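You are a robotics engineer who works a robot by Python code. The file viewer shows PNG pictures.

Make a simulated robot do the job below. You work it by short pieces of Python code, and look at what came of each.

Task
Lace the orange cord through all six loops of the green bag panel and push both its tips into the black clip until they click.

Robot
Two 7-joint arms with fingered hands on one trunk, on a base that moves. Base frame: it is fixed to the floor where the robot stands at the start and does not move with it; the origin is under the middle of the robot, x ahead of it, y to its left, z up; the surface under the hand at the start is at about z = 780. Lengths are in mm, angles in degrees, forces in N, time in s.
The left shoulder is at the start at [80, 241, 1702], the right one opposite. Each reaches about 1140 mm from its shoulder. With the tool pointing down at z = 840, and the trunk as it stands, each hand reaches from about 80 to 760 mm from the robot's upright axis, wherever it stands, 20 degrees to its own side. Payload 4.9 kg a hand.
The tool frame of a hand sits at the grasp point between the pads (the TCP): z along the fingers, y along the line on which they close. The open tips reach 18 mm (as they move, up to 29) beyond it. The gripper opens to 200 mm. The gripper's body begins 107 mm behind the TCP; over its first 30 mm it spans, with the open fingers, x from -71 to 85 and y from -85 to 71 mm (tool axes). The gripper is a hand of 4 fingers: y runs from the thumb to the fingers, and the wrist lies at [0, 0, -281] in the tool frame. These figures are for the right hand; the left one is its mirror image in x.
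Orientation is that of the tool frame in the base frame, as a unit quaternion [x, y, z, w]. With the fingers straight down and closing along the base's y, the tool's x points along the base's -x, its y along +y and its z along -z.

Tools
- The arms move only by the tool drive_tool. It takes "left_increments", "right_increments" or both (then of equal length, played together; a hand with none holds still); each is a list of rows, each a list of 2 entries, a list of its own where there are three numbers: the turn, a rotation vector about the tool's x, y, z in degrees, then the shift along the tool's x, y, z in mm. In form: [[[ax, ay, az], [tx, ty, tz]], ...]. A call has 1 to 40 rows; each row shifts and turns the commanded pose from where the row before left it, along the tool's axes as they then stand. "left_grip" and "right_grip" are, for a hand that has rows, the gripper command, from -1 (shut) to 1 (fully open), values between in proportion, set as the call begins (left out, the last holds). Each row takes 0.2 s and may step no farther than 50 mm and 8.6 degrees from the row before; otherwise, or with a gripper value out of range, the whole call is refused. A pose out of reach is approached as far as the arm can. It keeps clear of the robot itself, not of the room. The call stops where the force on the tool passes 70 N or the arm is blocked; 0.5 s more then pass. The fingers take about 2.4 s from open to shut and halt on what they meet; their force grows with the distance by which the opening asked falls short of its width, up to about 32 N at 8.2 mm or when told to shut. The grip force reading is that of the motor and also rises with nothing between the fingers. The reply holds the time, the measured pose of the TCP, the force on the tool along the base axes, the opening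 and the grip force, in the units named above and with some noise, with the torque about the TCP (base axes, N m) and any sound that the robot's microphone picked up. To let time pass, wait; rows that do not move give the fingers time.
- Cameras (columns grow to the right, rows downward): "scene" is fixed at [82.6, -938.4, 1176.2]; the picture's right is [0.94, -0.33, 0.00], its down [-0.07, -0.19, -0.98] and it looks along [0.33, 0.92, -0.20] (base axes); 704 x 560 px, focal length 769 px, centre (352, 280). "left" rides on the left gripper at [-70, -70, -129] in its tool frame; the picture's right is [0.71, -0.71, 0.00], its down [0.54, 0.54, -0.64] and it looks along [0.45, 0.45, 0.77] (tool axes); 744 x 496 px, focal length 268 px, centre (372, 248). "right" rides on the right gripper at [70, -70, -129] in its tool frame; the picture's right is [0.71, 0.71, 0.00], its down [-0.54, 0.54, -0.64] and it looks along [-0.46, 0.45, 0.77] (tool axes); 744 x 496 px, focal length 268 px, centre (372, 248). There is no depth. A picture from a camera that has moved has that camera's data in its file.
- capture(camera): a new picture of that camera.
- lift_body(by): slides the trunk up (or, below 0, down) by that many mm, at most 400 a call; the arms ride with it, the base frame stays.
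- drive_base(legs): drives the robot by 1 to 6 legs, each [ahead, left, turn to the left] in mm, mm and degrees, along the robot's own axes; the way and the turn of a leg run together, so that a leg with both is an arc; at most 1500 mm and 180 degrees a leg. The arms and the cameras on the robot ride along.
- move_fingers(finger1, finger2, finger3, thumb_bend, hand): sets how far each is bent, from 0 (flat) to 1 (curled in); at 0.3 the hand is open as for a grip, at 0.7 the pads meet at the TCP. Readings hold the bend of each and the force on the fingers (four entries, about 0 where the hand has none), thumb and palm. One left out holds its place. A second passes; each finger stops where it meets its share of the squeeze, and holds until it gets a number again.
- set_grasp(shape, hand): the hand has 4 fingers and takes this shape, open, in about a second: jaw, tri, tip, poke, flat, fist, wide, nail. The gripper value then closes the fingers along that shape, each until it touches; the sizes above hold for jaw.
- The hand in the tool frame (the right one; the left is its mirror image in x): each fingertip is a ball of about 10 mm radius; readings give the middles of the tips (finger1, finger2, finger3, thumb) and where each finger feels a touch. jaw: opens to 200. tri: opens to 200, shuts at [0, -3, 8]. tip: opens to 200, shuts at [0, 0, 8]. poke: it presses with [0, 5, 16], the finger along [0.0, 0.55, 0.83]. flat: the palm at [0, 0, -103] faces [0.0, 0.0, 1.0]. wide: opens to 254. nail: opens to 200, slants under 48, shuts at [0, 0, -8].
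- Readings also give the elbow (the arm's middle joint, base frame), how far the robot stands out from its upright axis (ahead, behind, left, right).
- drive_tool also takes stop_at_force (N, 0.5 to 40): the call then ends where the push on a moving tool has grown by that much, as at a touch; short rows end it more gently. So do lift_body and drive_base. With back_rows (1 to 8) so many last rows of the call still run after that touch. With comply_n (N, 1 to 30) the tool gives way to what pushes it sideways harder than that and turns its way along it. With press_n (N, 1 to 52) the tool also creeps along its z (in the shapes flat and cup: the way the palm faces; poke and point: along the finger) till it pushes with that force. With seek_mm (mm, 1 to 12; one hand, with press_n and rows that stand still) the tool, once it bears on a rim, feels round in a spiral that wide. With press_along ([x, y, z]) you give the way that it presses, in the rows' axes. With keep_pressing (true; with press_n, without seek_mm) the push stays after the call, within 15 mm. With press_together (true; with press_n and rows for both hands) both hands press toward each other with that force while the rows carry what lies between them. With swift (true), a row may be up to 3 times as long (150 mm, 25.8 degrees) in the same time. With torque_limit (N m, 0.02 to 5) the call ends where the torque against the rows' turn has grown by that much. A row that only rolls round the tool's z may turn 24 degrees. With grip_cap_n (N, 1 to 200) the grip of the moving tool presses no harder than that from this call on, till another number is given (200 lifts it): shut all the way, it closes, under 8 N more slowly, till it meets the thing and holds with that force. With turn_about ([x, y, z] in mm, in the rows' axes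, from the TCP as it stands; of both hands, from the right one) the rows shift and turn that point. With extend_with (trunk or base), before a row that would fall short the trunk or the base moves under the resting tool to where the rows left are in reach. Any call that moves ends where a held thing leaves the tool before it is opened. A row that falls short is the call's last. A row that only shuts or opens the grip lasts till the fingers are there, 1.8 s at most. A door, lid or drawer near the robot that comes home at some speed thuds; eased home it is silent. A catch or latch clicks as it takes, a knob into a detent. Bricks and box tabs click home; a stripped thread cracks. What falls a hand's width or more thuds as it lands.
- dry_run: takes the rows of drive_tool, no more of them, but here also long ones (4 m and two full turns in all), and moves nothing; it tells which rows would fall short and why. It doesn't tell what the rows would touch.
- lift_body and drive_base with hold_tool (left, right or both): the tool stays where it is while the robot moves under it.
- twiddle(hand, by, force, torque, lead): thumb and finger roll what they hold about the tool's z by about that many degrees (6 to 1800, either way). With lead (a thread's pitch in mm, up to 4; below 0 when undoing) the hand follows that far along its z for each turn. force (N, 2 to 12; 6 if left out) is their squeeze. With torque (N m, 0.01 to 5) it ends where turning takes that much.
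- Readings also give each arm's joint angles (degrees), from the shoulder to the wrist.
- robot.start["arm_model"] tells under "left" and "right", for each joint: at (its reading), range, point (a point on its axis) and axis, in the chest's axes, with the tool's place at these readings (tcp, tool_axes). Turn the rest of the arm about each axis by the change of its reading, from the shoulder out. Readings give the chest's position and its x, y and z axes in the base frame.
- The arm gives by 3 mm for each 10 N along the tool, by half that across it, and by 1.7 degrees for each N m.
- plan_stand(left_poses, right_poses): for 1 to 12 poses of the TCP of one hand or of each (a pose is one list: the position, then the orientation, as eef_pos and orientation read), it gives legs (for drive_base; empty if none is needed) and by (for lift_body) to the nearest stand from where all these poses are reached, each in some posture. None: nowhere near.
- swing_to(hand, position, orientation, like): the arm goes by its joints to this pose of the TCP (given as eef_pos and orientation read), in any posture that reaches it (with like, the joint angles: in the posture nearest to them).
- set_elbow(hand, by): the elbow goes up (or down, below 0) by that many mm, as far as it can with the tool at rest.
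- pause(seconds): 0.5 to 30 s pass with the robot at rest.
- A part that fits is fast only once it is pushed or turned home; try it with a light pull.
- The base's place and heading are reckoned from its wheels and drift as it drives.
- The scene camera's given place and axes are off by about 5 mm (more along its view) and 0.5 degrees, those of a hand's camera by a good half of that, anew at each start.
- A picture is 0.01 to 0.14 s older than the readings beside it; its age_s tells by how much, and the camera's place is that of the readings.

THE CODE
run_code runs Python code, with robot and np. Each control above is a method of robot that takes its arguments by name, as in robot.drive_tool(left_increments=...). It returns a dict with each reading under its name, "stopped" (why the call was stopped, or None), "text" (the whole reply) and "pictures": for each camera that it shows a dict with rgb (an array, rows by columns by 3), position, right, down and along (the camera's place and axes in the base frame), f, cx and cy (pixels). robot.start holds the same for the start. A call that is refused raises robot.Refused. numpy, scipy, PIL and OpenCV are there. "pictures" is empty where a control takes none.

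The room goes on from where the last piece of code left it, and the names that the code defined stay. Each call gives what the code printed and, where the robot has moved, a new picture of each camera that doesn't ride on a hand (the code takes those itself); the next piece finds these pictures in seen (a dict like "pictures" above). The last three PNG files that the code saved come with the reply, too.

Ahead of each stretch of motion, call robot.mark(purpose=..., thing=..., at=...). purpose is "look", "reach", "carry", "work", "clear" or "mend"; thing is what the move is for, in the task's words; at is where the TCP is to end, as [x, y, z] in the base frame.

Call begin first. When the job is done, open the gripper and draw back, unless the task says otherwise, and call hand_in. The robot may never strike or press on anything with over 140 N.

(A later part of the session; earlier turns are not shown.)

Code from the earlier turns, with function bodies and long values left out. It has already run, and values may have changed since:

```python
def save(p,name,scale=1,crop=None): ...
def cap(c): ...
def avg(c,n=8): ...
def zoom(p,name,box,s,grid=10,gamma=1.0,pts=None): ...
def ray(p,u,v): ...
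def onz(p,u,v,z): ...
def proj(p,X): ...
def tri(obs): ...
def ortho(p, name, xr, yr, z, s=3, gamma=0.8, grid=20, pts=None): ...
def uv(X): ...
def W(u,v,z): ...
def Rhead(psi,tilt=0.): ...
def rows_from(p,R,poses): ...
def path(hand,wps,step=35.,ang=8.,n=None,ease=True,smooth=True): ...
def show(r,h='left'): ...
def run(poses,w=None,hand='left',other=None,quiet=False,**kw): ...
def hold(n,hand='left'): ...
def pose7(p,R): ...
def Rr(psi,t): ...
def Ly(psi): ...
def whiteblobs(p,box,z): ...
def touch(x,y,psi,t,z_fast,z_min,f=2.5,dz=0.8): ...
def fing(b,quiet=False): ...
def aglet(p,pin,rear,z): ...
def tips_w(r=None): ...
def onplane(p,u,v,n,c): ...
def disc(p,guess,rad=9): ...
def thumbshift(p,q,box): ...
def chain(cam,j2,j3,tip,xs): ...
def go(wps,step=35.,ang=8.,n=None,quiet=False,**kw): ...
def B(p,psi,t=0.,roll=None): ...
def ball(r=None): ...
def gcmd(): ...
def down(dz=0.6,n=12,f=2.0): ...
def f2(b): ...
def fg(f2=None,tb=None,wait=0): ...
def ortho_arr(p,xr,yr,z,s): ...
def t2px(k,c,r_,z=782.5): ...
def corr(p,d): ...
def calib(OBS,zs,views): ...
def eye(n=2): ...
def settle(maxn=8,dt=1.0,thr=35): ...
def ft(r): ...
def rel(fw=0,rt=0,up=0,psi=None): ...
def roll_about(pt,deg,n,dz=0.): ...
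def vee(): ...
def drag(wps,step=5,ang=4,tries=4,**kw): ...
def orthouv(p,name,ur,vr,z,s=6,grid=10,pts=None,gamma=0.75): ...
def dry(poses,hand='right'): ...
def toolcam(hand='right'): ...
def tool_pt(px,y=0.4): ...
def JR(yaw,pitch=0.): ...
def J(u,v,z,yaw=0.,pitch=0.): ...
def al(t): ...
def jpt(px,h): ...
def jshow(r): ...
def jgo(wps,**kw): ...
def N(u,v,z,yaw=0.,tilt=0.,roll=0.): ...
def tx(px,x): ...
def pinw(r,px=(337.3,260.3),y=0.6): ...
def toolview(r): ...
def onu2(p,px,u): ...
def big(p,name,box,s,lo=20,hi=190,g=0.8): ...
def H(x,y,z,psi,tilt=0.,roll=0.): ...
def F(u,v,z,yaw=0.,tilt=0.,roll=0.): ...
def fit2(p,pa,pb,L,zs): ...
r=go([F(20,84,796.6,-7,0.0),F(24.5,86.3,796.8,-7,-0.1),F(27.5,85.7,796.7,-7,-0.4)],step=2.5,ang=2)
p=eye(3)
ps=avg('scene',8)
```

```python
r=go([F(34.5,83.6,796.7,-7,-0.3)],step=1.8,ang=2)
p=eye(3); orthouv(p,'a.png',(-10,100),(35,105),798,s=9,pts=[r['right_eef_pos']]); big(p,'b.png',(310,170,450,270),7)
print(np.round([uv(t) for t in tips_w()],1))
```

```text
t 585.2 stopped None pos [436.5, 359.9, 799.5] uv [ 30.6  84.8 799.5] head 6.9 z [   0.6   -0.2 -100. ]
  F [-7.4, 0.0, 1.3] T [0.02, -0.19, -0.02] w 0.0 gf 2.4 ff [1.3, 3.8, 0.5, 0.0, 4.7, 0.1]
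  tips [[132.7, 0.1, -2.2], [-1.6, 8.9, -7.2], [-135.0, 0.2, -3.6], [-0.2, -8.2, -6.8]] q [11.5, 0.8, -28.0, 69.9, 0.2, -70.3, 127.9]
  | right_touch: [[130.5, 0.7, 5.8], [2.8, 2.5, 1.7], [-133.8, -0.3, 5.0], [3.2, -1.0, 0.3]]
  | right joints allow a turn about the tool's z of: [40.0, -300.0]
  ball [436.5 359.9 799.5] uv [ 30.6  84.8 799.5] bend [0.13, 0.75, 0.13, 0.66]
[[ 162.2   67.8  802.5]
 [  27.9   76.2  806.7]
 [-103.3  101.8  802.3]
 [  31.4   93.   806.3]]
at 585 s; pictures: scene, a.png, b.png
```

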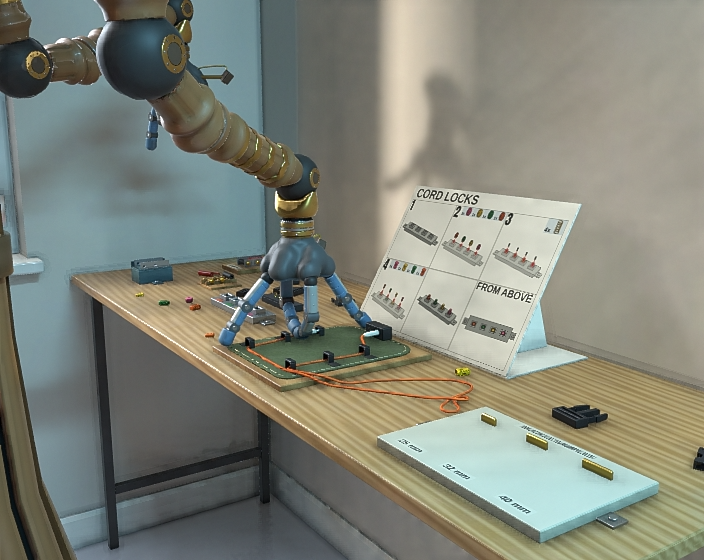

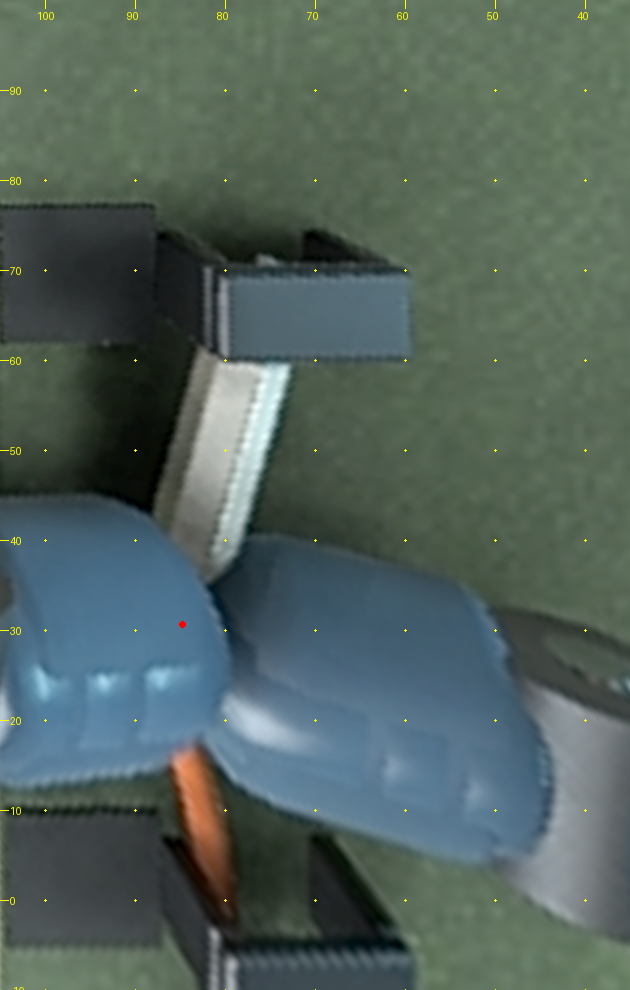

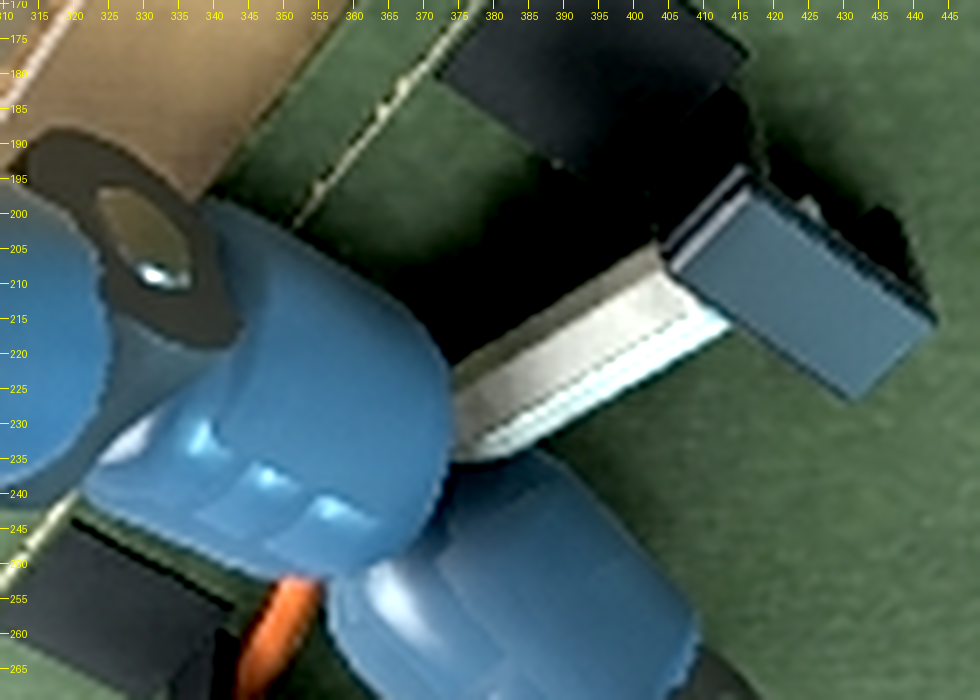

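```python
ps=avg('scene',8); big(ps,'c.png',(295,312,335,342),24)
big(p,'b.png',(380,180,450,240),14,lo=5,hi=110)
for nm,X in [('front797',W(63,77,797)),('roof underside v77',W(63,77,804.4))]: print(nm,proj(ps,X).round(1))
```

```text
front797 [315.9 335.2]
roof underside v77 [315.9 331.3]
at 585 s; pictures: c.png, b.png
```

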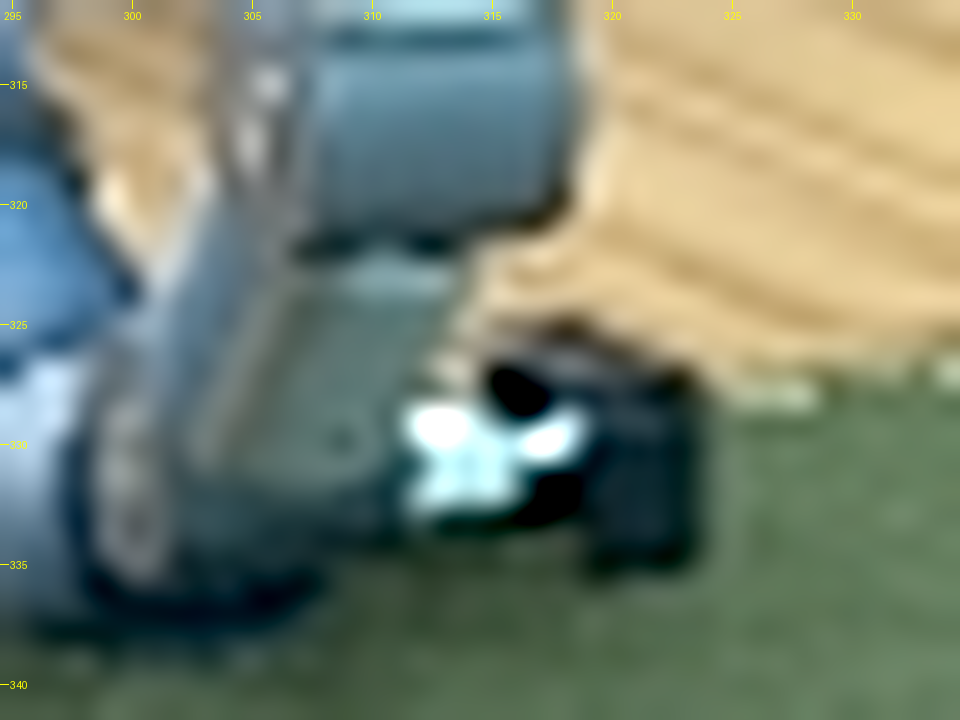

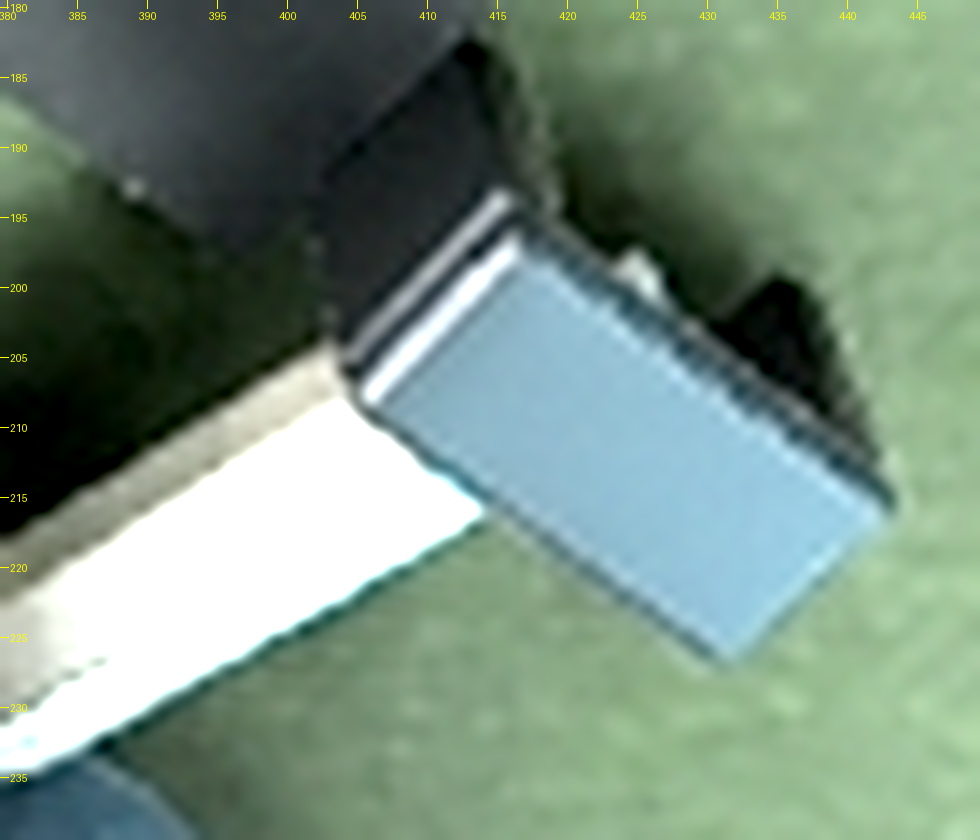

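```python
robot.mark(purpose='mend',thing='second tip caught on the left wall of the third loop',at=W(34,80,798).tolist())
r=go([F(28.5,83.4,796.6,-7,-0.3),F(28.5,81,796.6,-7,-0.3),F(31,80.3,796.6,-7,-0.3)],step=2.2,ang=2)
p=eye(3); orthouv(p,'a.png',(-10,100),(35,105),798,s=9,pts=[r['right_eef_pos']]); big(p,'b.png',(310,170,450,270),7)
print(np.round([uv(t) for t in tips_w()],1))
```

```text
t 586.8 stopped None pos [437.5, 356.8, 798.2] uv [ 30.8  81.5 798.2] head 7.1 z [   0.    0. -100.]
  F [-0.8, 0.9, 1.8] T [0.03, -0.09, 0.07] w 0.0 gf 2.9 ff [1.3, 2.7, 0.6, 0.0, 3.1, 0.1]
  tips [[133.8, -1.4, -3.0], [-1.0, 9.8, -6.4], [-134.3, -1.2, -3.0], [0.1, -6.4, -6.8]] q [11.8, 0.5, -27.6, 70.2, 0.2, -70.5, 127.1]
  | right_touch: [[131.4, -1.0, 5.0], [4.4, 2.3, -0.4], [-134.2, -1.8, 4.7], [3.5, -1.3, -1.3]]
  | right joints allow a turn about the tool's z of: [40.0, -300.0]
  ball [437.5 356.8 798.2] uv [ 30.8  81.5 798.2] bend [0.12, 0.75, 0.14, 0.66]
[[ 163.8   66.4  801.2]
 [  28.6   71.9  804.6]
 [-102.3   99.3  801.2]
 [  31.7   87.9  805. ]]
at 587 s; pictures: scene, a.png, b.png
```

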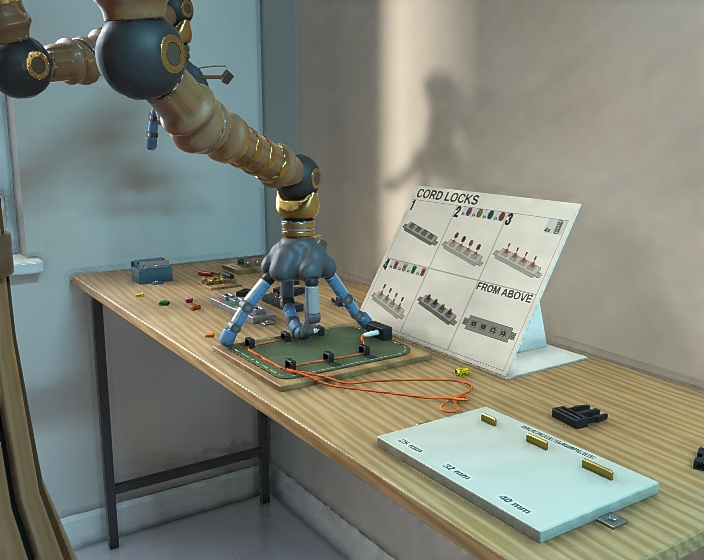

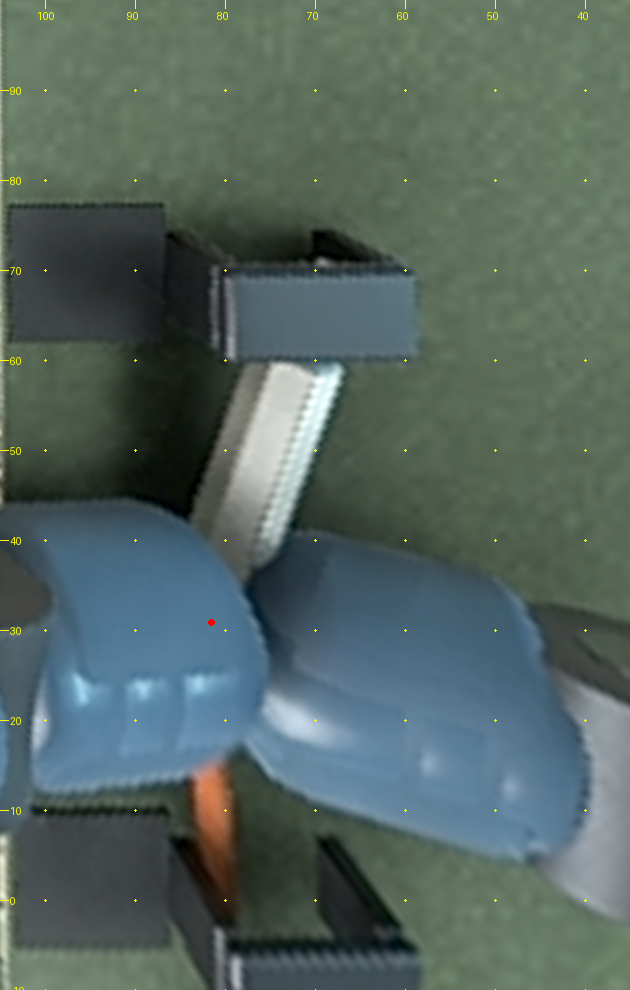

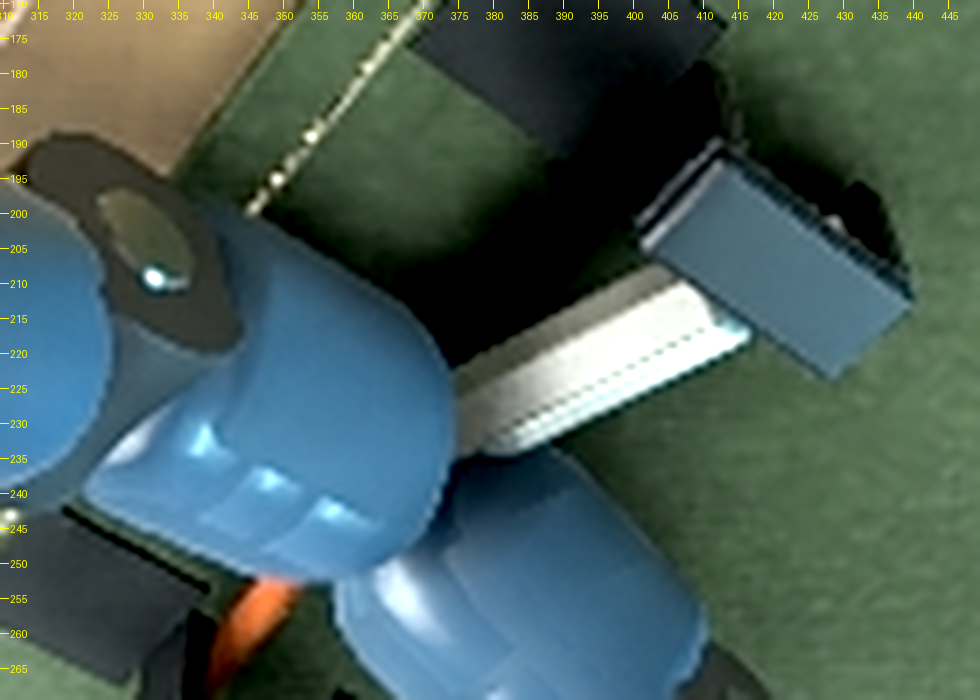

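```python
r=go([F(30.5,84.2,796.6,-6.5,-0.3)],step=2.0,ang=2)
p=eye(3); orthouv(p,'a.png',(20,90),(50,100),799,s=14,pts=[r['right_eef_pos']]); big(p,'b.png',(380,180,450,240),14,lo=5,hi=140)
```

```text
t 587.4 stopped None pos [437.9, 358.7, 798.5] uv [ 31.7  83.3 798.5] head 7.6 z [   0.2   -0.4 -100. ]
  F [0.5, -0.9, 2.1] T [-0.05, -0.02, -0.08] w 0.0 gf 3.0 ff [0.9, 2.8, 1.0, 0.1, 3.1, 0.0]
  tips [[134.5, 0.0, -3.0], [-1.0, 9.8, -6.4], [-133.5, -0.2, -4.6], [0.1, -6.4, -6.8]] q [11.4, 0.8, -27.9, 69.9, 0.2, -70.4, 127.2]
  | right_touch: [[130.2, 1.3, 4.5], [3.7, 1.8, 0.4], [-133.9, 0.6, 4.8], [4.0, -1.7, -0.8]]
  | right joints allow a turn about the tool's z of: [40.0, -300.0]
  ball [437.9 358.7 798.5] uv [ 31.7  83.3 798.5] bend [0.12, 0.75, 0.14, 0.66]
at 587 s; pictures: scene, a.png, b.png
```

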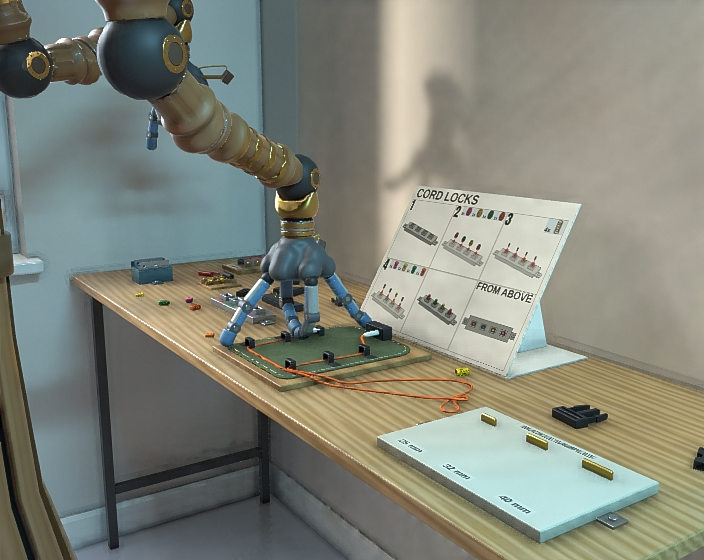

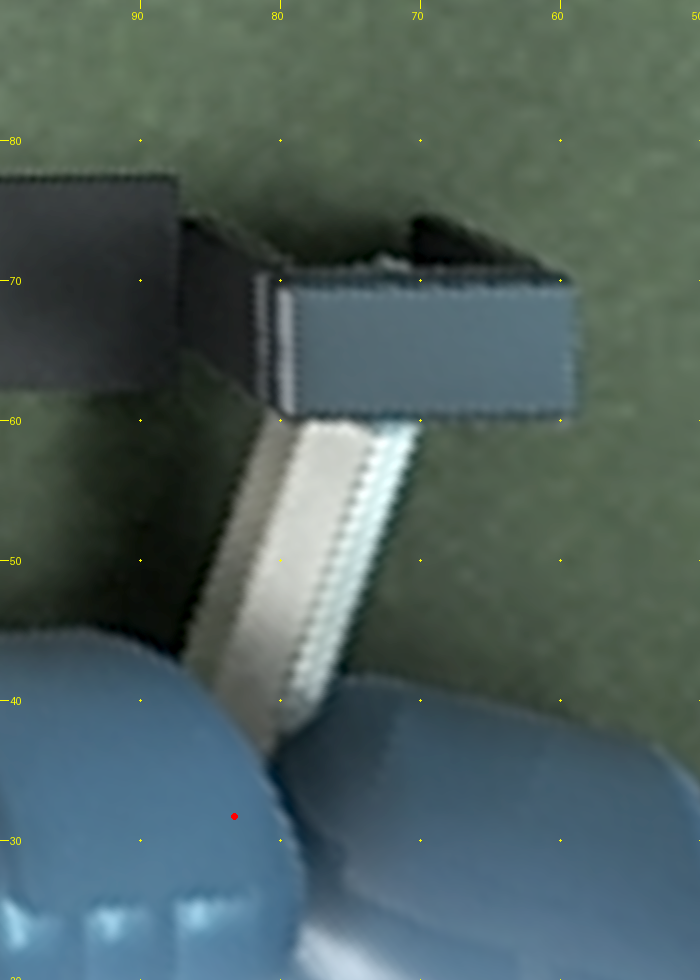

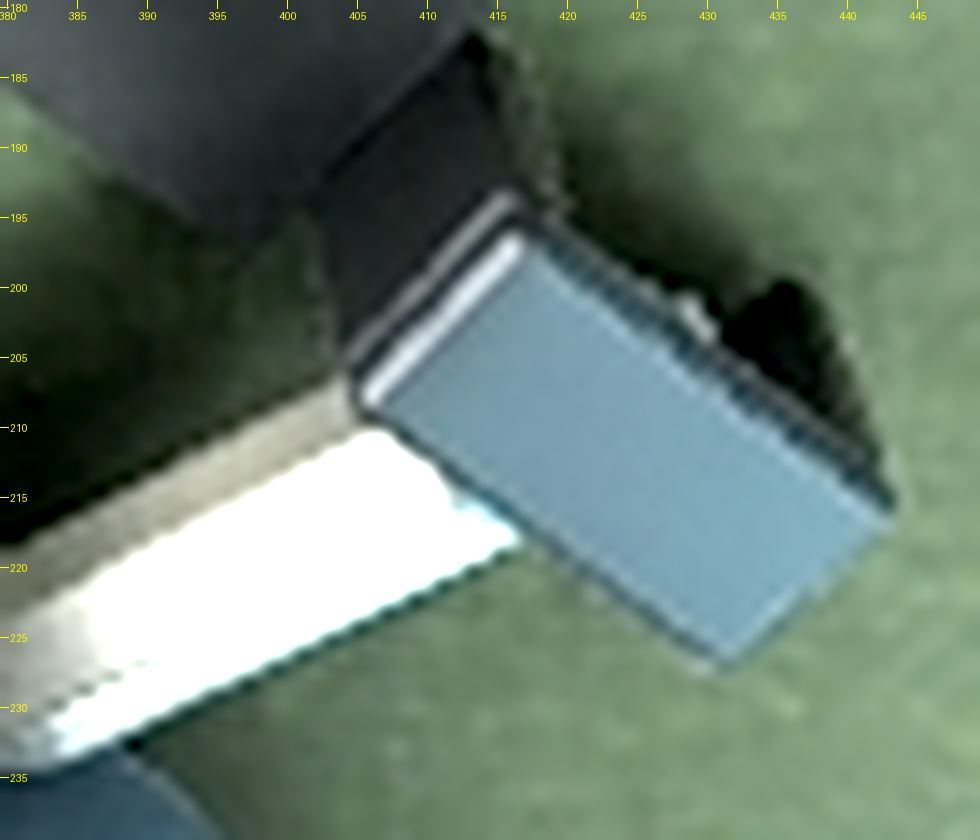

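```python
robot.mark(purpose='work',thing='push the second tip through the third left loop',at=W(52,79,798).tolist())
r=go([F(37,83.4,796.6,-6.5,-0.3)],step=1.7,ang=2)
p=eye(3); orthouv(p,'a.png',(20,90),(50,100),799,s=14,pts=[r['right_eef_pos']])
print(np.round([uv(t) for t in tips_w()],1))
```

```text
t 588.7 stopped None pos [440.8, 359.3, 796.8] uv [ 34.7  83.1 796.8] head 7.6 z [  -0.2   -0.4 -100. ]
  F [-5.3, 0.5, 0.0] T [0.01, 0.03, -0.01] w 0.0 gf 3.3 ff [0.5, 4.2, 0.7, 0.1, 4.3, 0.0]
  tips [[133.0, -0.3, -2.8], [-2.2, 9.3, -6.8], [-133.5, -0.2, -4.6], [-0.6, -8.6, -6.3]] q [11.3, 1.5, -27.9, 69.1, 0.7, -70.5, 127.1]
  | right_touch: [[127.9, 0.6, 4.3], [1.9, 2.7, -0.7], [-134.1, 0.1, 4.9], [2.3, -1.8, 0.1]]
  | right joints allow a turn about the tool's z of: [40.0, -300.0]
  ball [440.8 359.3 796.8] uv [ 34.7  83.1 796.8] bend [0.12, 0.75, 0.13, 0.66]
[[166.8  68.1 799.3]
 [ 31.4  74.2 803.6]
 [-97.9  98.8 801.7]
 [ 35.1  91.8 803.1]]
at 589 s; pictures: scene, a.png
```

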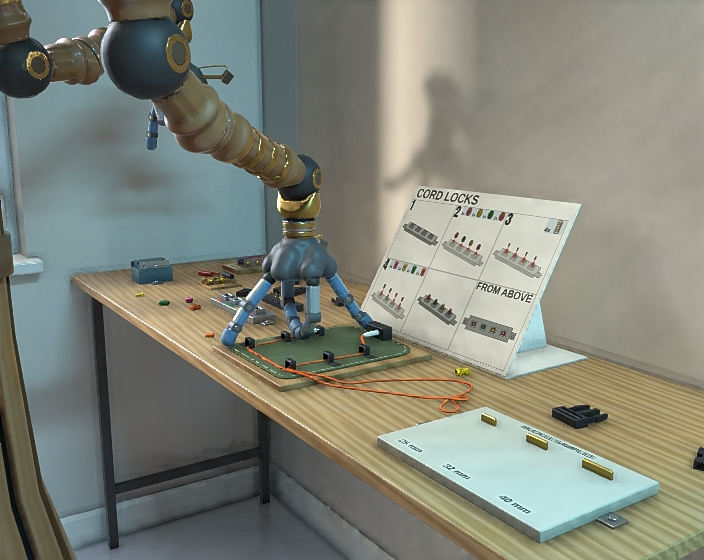

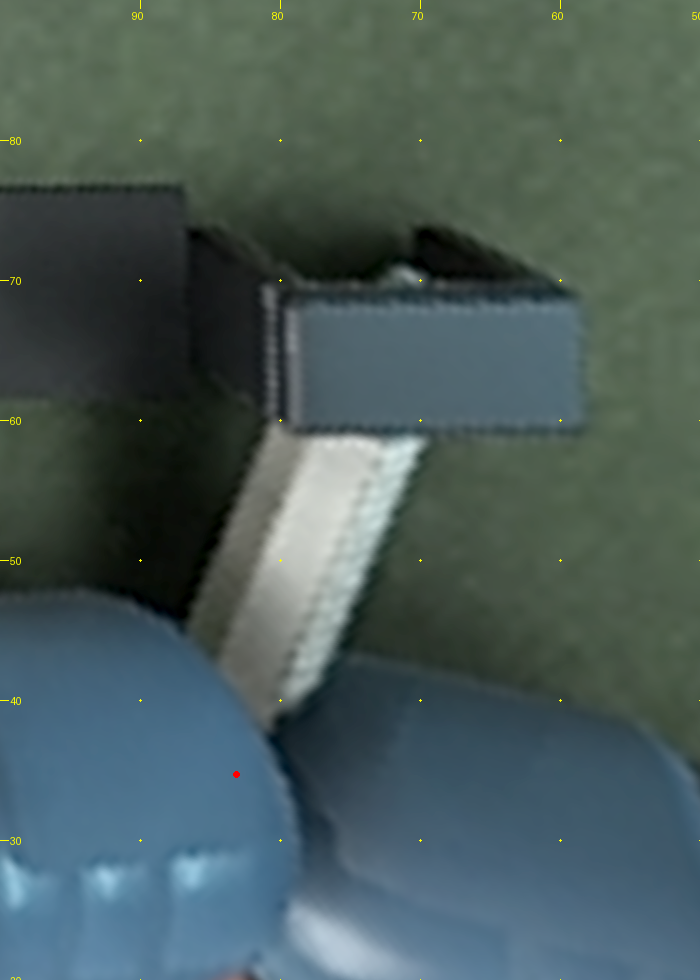

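```python
ps=avg('scene',16); big(ps,'c.png',(305,320,329,340),40,lo=0,hi=255,g=0.6)
p=eye(8); big(p,'b.png',(370,180,450,250),13,lo=5,hi=255,g=0.6)
a=np.asarray(ps['rgb']).astype(int)
np.set_printoptions(linewidth=200)
print('cols',list(range(309,325)))
for y in range(323,338): print(y,a[y,309:325,1])
```

```text
cols [309, 310, 311, 312, 313, 314, 315, 316, 317, 318, 319, 320, 321, 322, 323, 324]
323 [ 67  68  78  91 102 103 103 102 145 145 153 156 153 141 123 124]
324 [ 72  76  96 102 103  99  98 145 150 140 136 139 148 155 153 143]
325 [ 66  78  91  91  92  95  98 115  84  52  74 124 135 139 146 149]
326 [ 75  88  90  71  86  98 103  79  58  53  53  56  78 115 139 141]
327 [ 78  88  90  91  92  95  72  34  50  78  71  56  52  51  55 119]
328 [ 83  88  89  89  88 146 255 128  75  79  40  43  39  27  36  73]
329 [ 83  88  91  89 101 240 219 181 255 255 122  48  52  45  40  67]
330 [ 84  68  79  91  88 184 167 140  92  79  38  31  36  36  34  63]
331 [ 87  90  93  96  60 156 171 156  70   5  26  35  36  35  34  66]
332 [ 75  76  64  51  56 133  76  53  14   1  28  35  36  36  34  64]
333 [47 47 49 49 50 34 11  7  6 19 27 36 38 38 34 64]
334 [45 42 42 43 45 47 44 54 53 53 37 32 33 31 29 60]
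335 [35 37 40 43 50 49 49 55 54 49 32 26 30 27 39 69]
336 [27 58 61 58 59 56 57 60 59 58 48 52 64 70 72 80]
337 [45 59 61 63 63 57 59 61 61 62 70 71 74 77 79 77]
at 589 s; pictures: c.png, b.png
```

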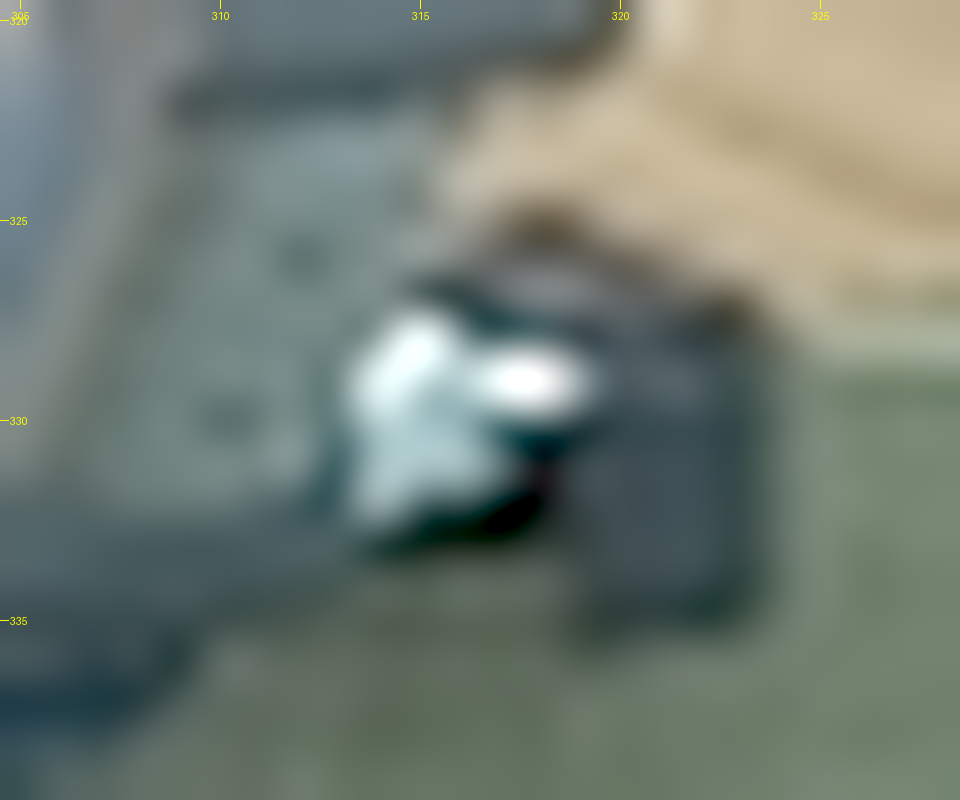

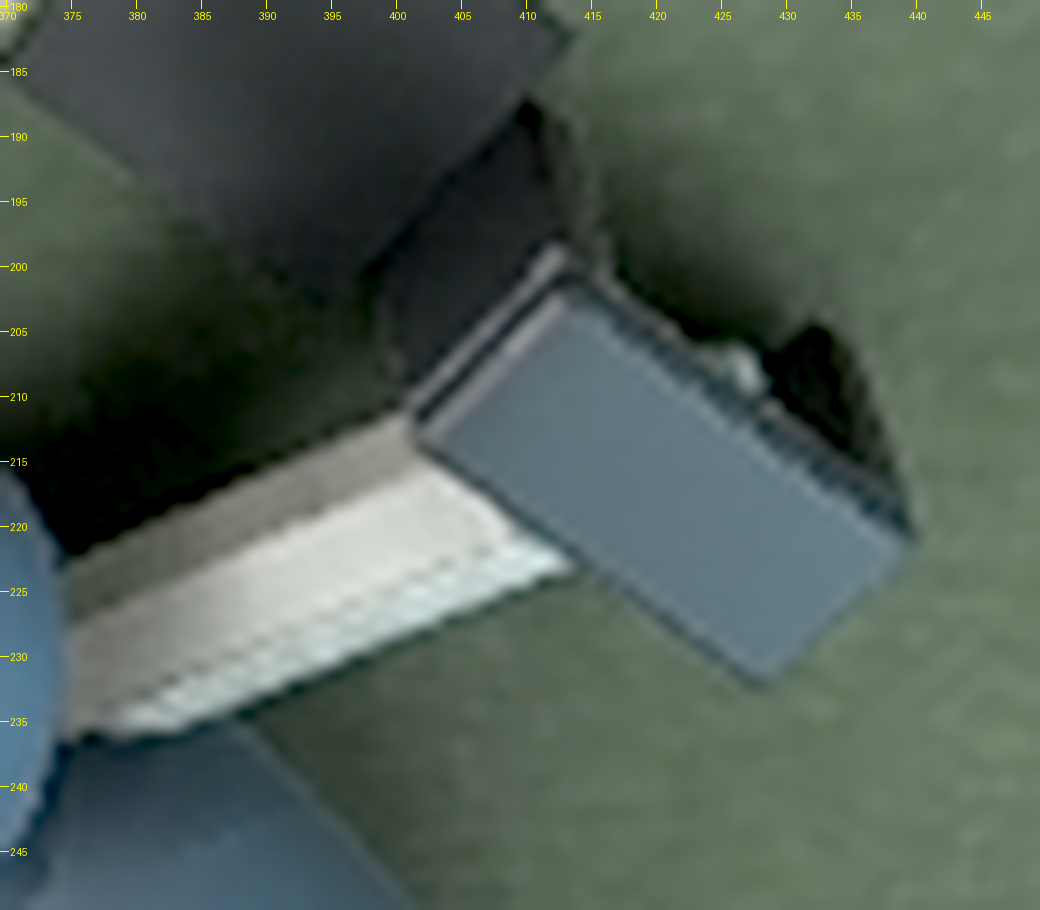

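```python
robot.mark(purpose='mend',thing='second tip caught on the roof of the third left loop',at=W(32,82,797).tolist())
r=go([F(32,82.5,795.8,-6.5,-0.2)],step=2.5,ang=2,quiet=True)
print(r['right_force'],r['right_finger forces'])
r=run(hold(3,'right'),hand='right',w=11)
p=eye(3); orthouv(p,'a.png',(-10,90),(45,105),797,s=10,pts=[r['right_eef_pos']])
ps=avg('scene',8); big(ps,'c.png',(295,312,335,342),24)
```

```text
ball [439.8 358.5 798.4] uv [ 33.5  82.6 798.4] bend [0.12, 0.75, 0.14, 0.66]
[-0.6, 1.2, 0.8] [0.7, 4.0, 0.9, 0.0, 3.5, 0.0]
t 590.8 stopped None pos [439.4, 358.1, 798.0] uv [ 33.   82.3 798. ] head 7.6 z [  -0.2   -0.2 -100. ]
  F [0.2, 0.2, -0.5] T [-0.03, 0.03, 0.02] w 12.2 gf 0.1 ff [0.1, 0.0, 0.0, 0.0, 0.0, 0.0]
  tips [[145.5, -0.8, -13.0], [-0.1, 16.3, -8.4], [-143.4, -0.8, -11.3], [0.6, -15.3, -8.1]] q [11.4, 1.0, -27.8, 69.6, 0.3, -70.3, 127.1]
  | right joints allow a turn about the tool's z of: [40.0, -300.0]
at 591 s; pictures: scene, a.png, c.png
```

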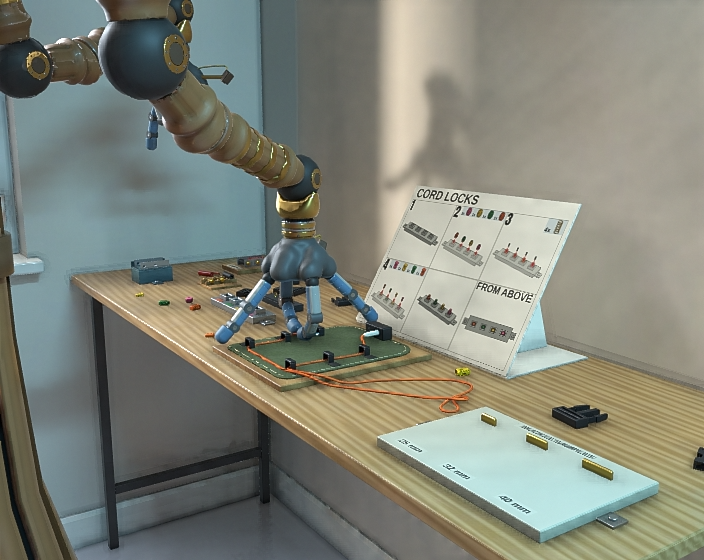

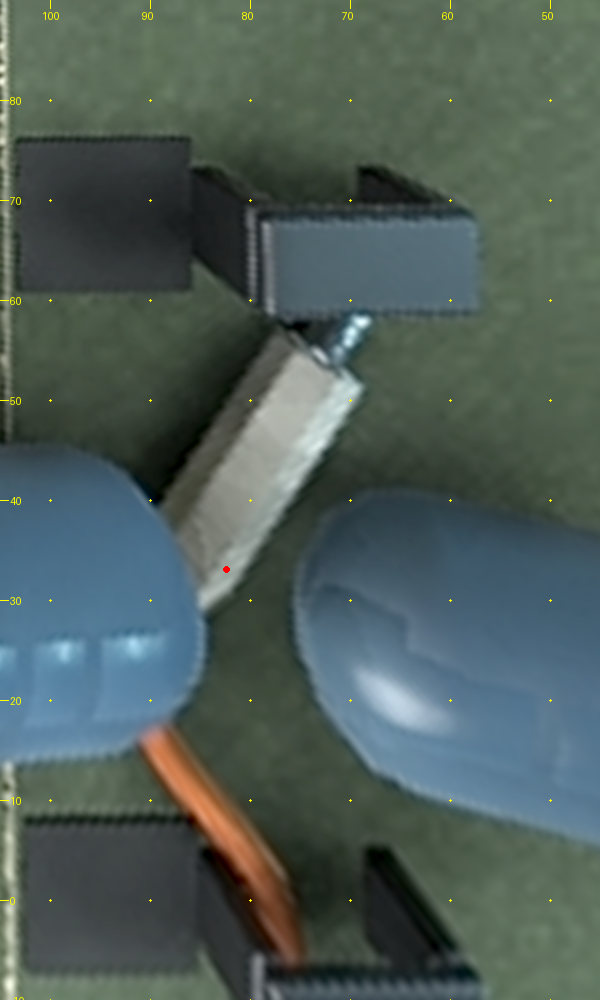

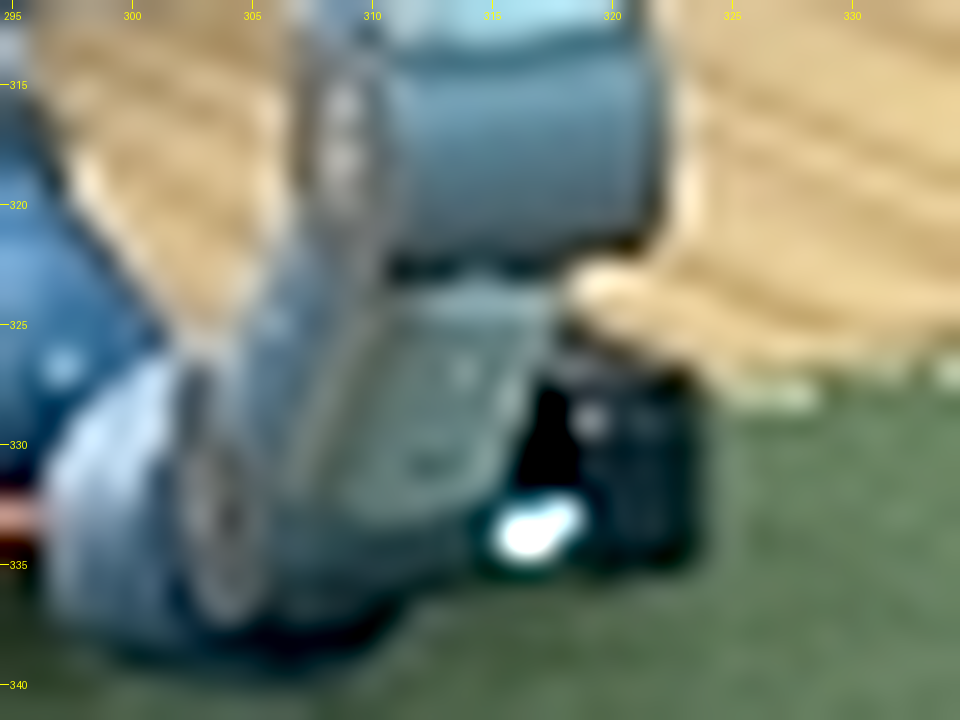

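```python
robot.mark(purpose='mend',thing='second tip lying askew before the third left loop',at=W(36.5,85.5,796).tolist())
r=go([F(34.5,85.5,795.6,-10,0.0),F(36.2,86.3,794.2,-12,0.2)],step=2.2,ang=2.5)
p=eye(3); orthouv(p,'a.png',(-10,90),(45,105),797,s=10,pts=[r['right_eef_pos']])
print(np.round([uv(t) for t in tips_w()],1))
```

```text
t 591.8 stopped None pos [442.2, 362.7, 796.0] uv [ 36.8  86.1 796. ] head 2.1 z [   0.8   -0.2 -100. ]
  F [0.0, 0.0, 0.1] T [0.01, -0.02, 0.01] w 12.2 gf 0.1 ff [0.0, 0.0, 0.1, 0.0, 0.0, 0.0]
  tips [[145.1, -0.2, -12.4], [-0.1, 16.3, -8.4], [-143.4, -0.8, -11.3], [0.6, -15.3, -8.1]] q [10.7, 1.8, -28.0, 68.6, 0.4, -69.7, 133.4]
  | right joints allow a turn about the tool's z of: [30.0, -300.0]
  ball [442.2 362.7 796. ] uv [ 36.8  86.1 796. ] bend [0.0, 0.73, 0.0, 0.62]
[[ 178.6   55.8  809.6]
 [  33.3   70.2  804.4]
 [-103.3  117.1  806.2]
 [  40.6  101.   804.1]]
at 592 s; pictures: scene, a.png
```

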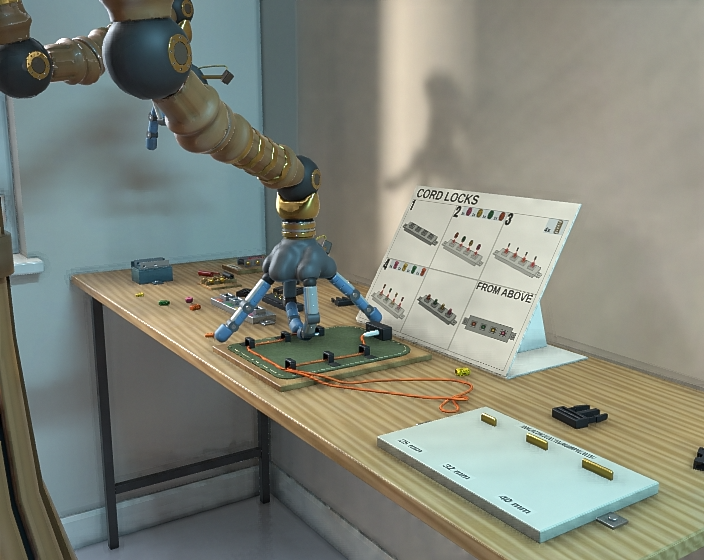

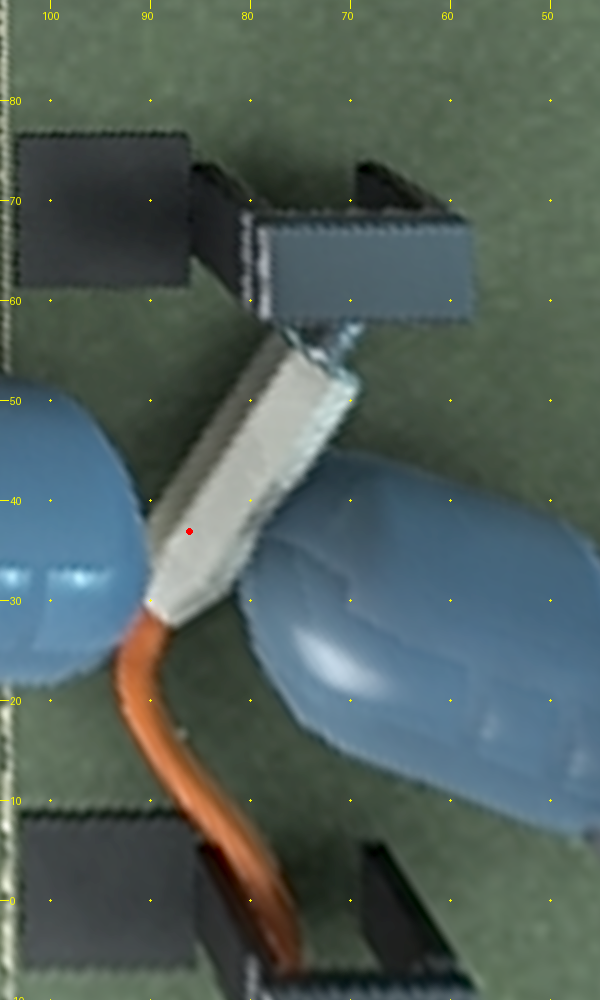

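```python
r=run([F(36.8,85,794.2,-12,0.2),F(36.8,83.8,794.2,-12,0.2)]+[F(36.8,83.5,794.2,-12,0.2)]*4,hand='right',w=0,grip_cap_n=2.8)
p=eye(3); orthouv(p,'a.png',(-10,90),(45,105),797,s=10,pts=[r['right_eef_pos']]); big(p,'b.png',(310,170,450,270),7)
ps=avg('scene',8); big(ps,'c.png',(295,312,335,342),24)
print(np.round([uv(t) for t in tips_w()],1))
```

```text
t 593.5 stopped None pos [442.9, 361.0, 795.2] uv [ 37.1  84.3 795.2] head 1.8 z [   0.6   -0.2 -100. ]
  F [0.4, 0.6, 0.5] T [0.03, 0.01, 0.0] w 3.7 gf 2.7 ff [0.3, 1.4, 0.0, 0.0, 1.6, 0.0]
  tips [[133.2, 0.4, -2.8], [-0.3, 11.5, -8.9], [-136.9, -0.1, -4.4], [0.6, -10.0, -9.0]] q [11.0, 1.7, -27.8, 68.6, 0.5, -69.8, 132.9]
  | right_touch: [-, [1.2, 3.3, -3.6], -, [0.5, -3.2, -2.9]]
  | right joints allow a turn about the tool's z of: [40.0, -300.0]
[[167.1  55.4 798.8]
 [ 34.3  73.1 804.1]
 [-96.6 113.7 798.8]
 [ 39.8  93.9 804.2]]
at 593 s; pictures: scene, a.png, b.png, c.png
```

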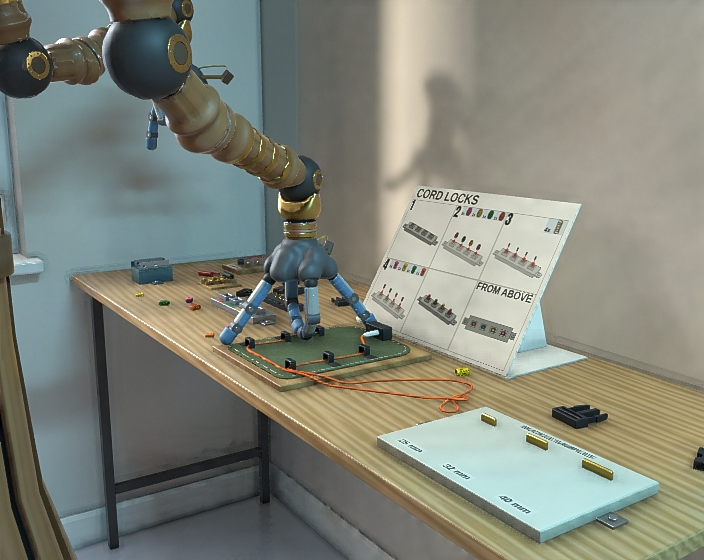

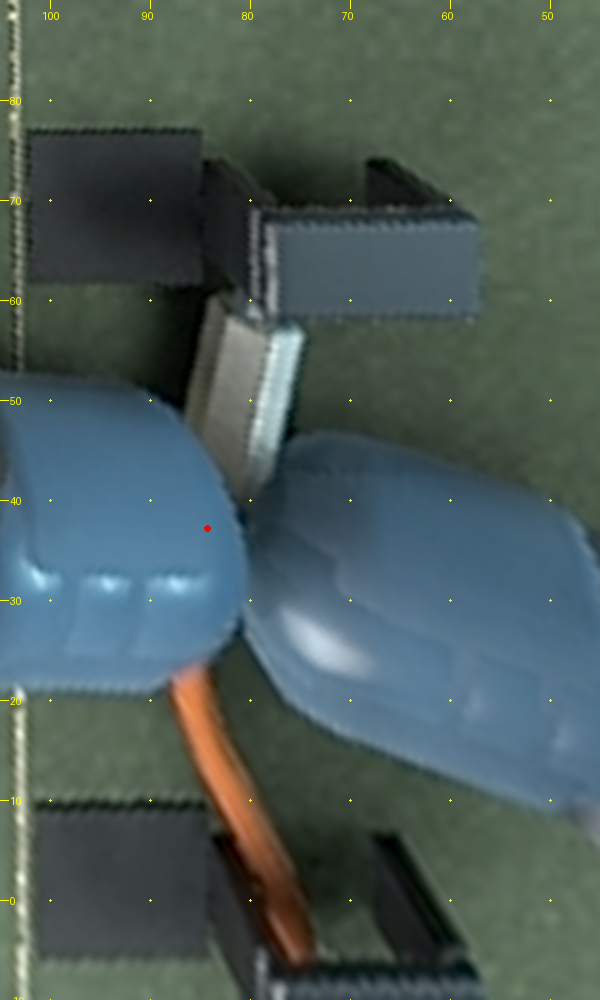

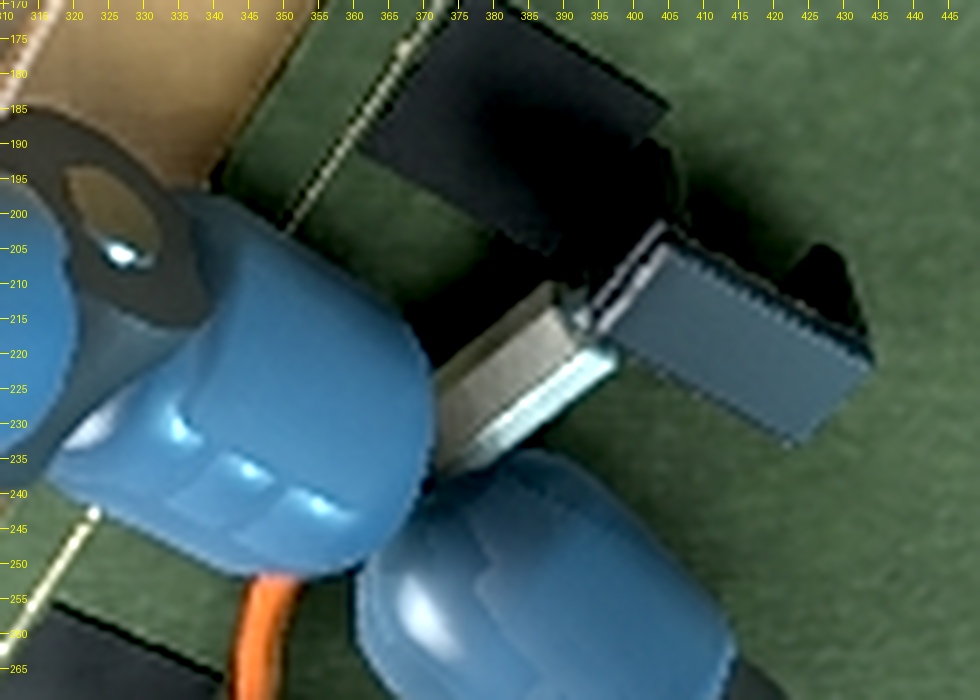

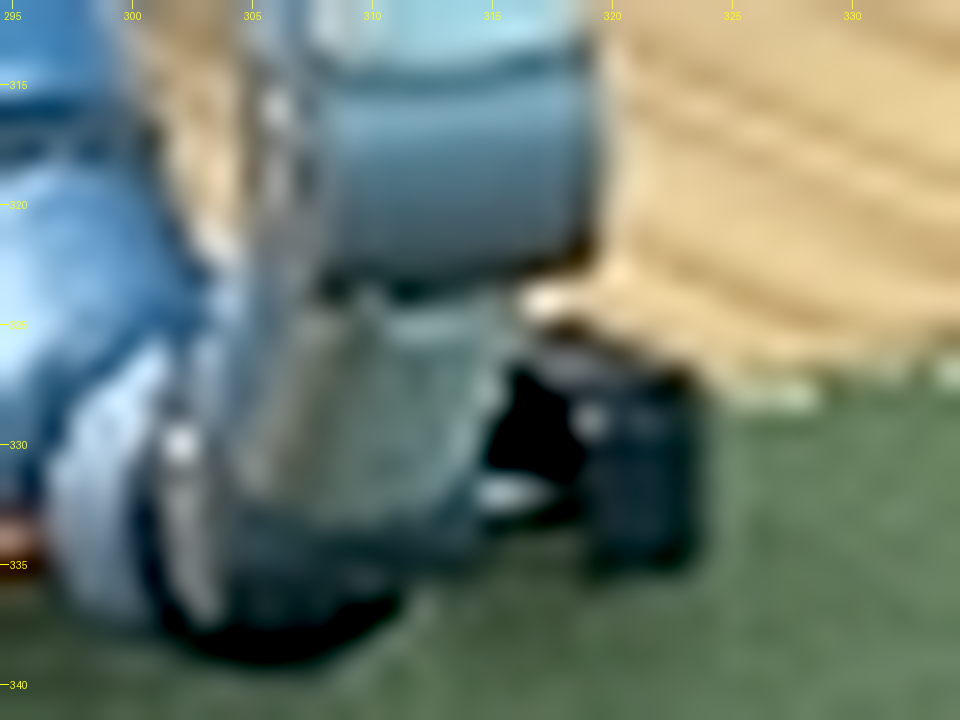

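```python
robot.mark(purpose='work',thing='push the second tip through the third left loop',at=W(52,78,797).tolist())
r=go([F(37.3,80.2,795.4,-12,0.2),F(44.5,78.7,795.6,-12,0.1)],step=2.2,ang=2)
p=eye(3); orthouv(p,'a.png',(0,100),(45,105),797,s=10,pts=[r['right_eef_pos']])
print(np.round([uv(t) for t in tips_w()],1))
```

```text
t 595.0 stopped None pos [450.7, 356.5, 798.6] uv [ 43.6  78.  798.6] head 1.8 z [   0.6   -0.2 -100. ]
  F [-0.6, -0.3, 0.3] T [0.07, -0.01, 0.01] w 3.7 gf 2.6 ff [0.0, 1.6, 0.0, 0.1, 1.5, 0.1]
  tips [[132.5, 0.1, -4.0], [-0.3, 11.5, -8.9], [-137.9, 0.1, -6.5], [0.6, -10.0, -9.0]] q [11.4, 2.1, -27.3, 68.5, 0.7, -70.0, 132.0]
  | right_touch: [-, [0.5, 3.5, -3.1], -, [0.0, -2.8, -3.1]]
  | right joints allow a turn about the tool's z of: [40.0, -300.0]
  ball [450.7 356.5 798.6] uv [ 43.6  78.  798.6] bend [0.15, 0.75, 0.02, 0.64]
[[172.9  49.5 803.4]
 [ 40.8  66.9 807.5]
 [-91.2 107.5 804.3]
 [ 46.2  87.7 807.6]]
at 595 s; pictures: scene, a.png
```

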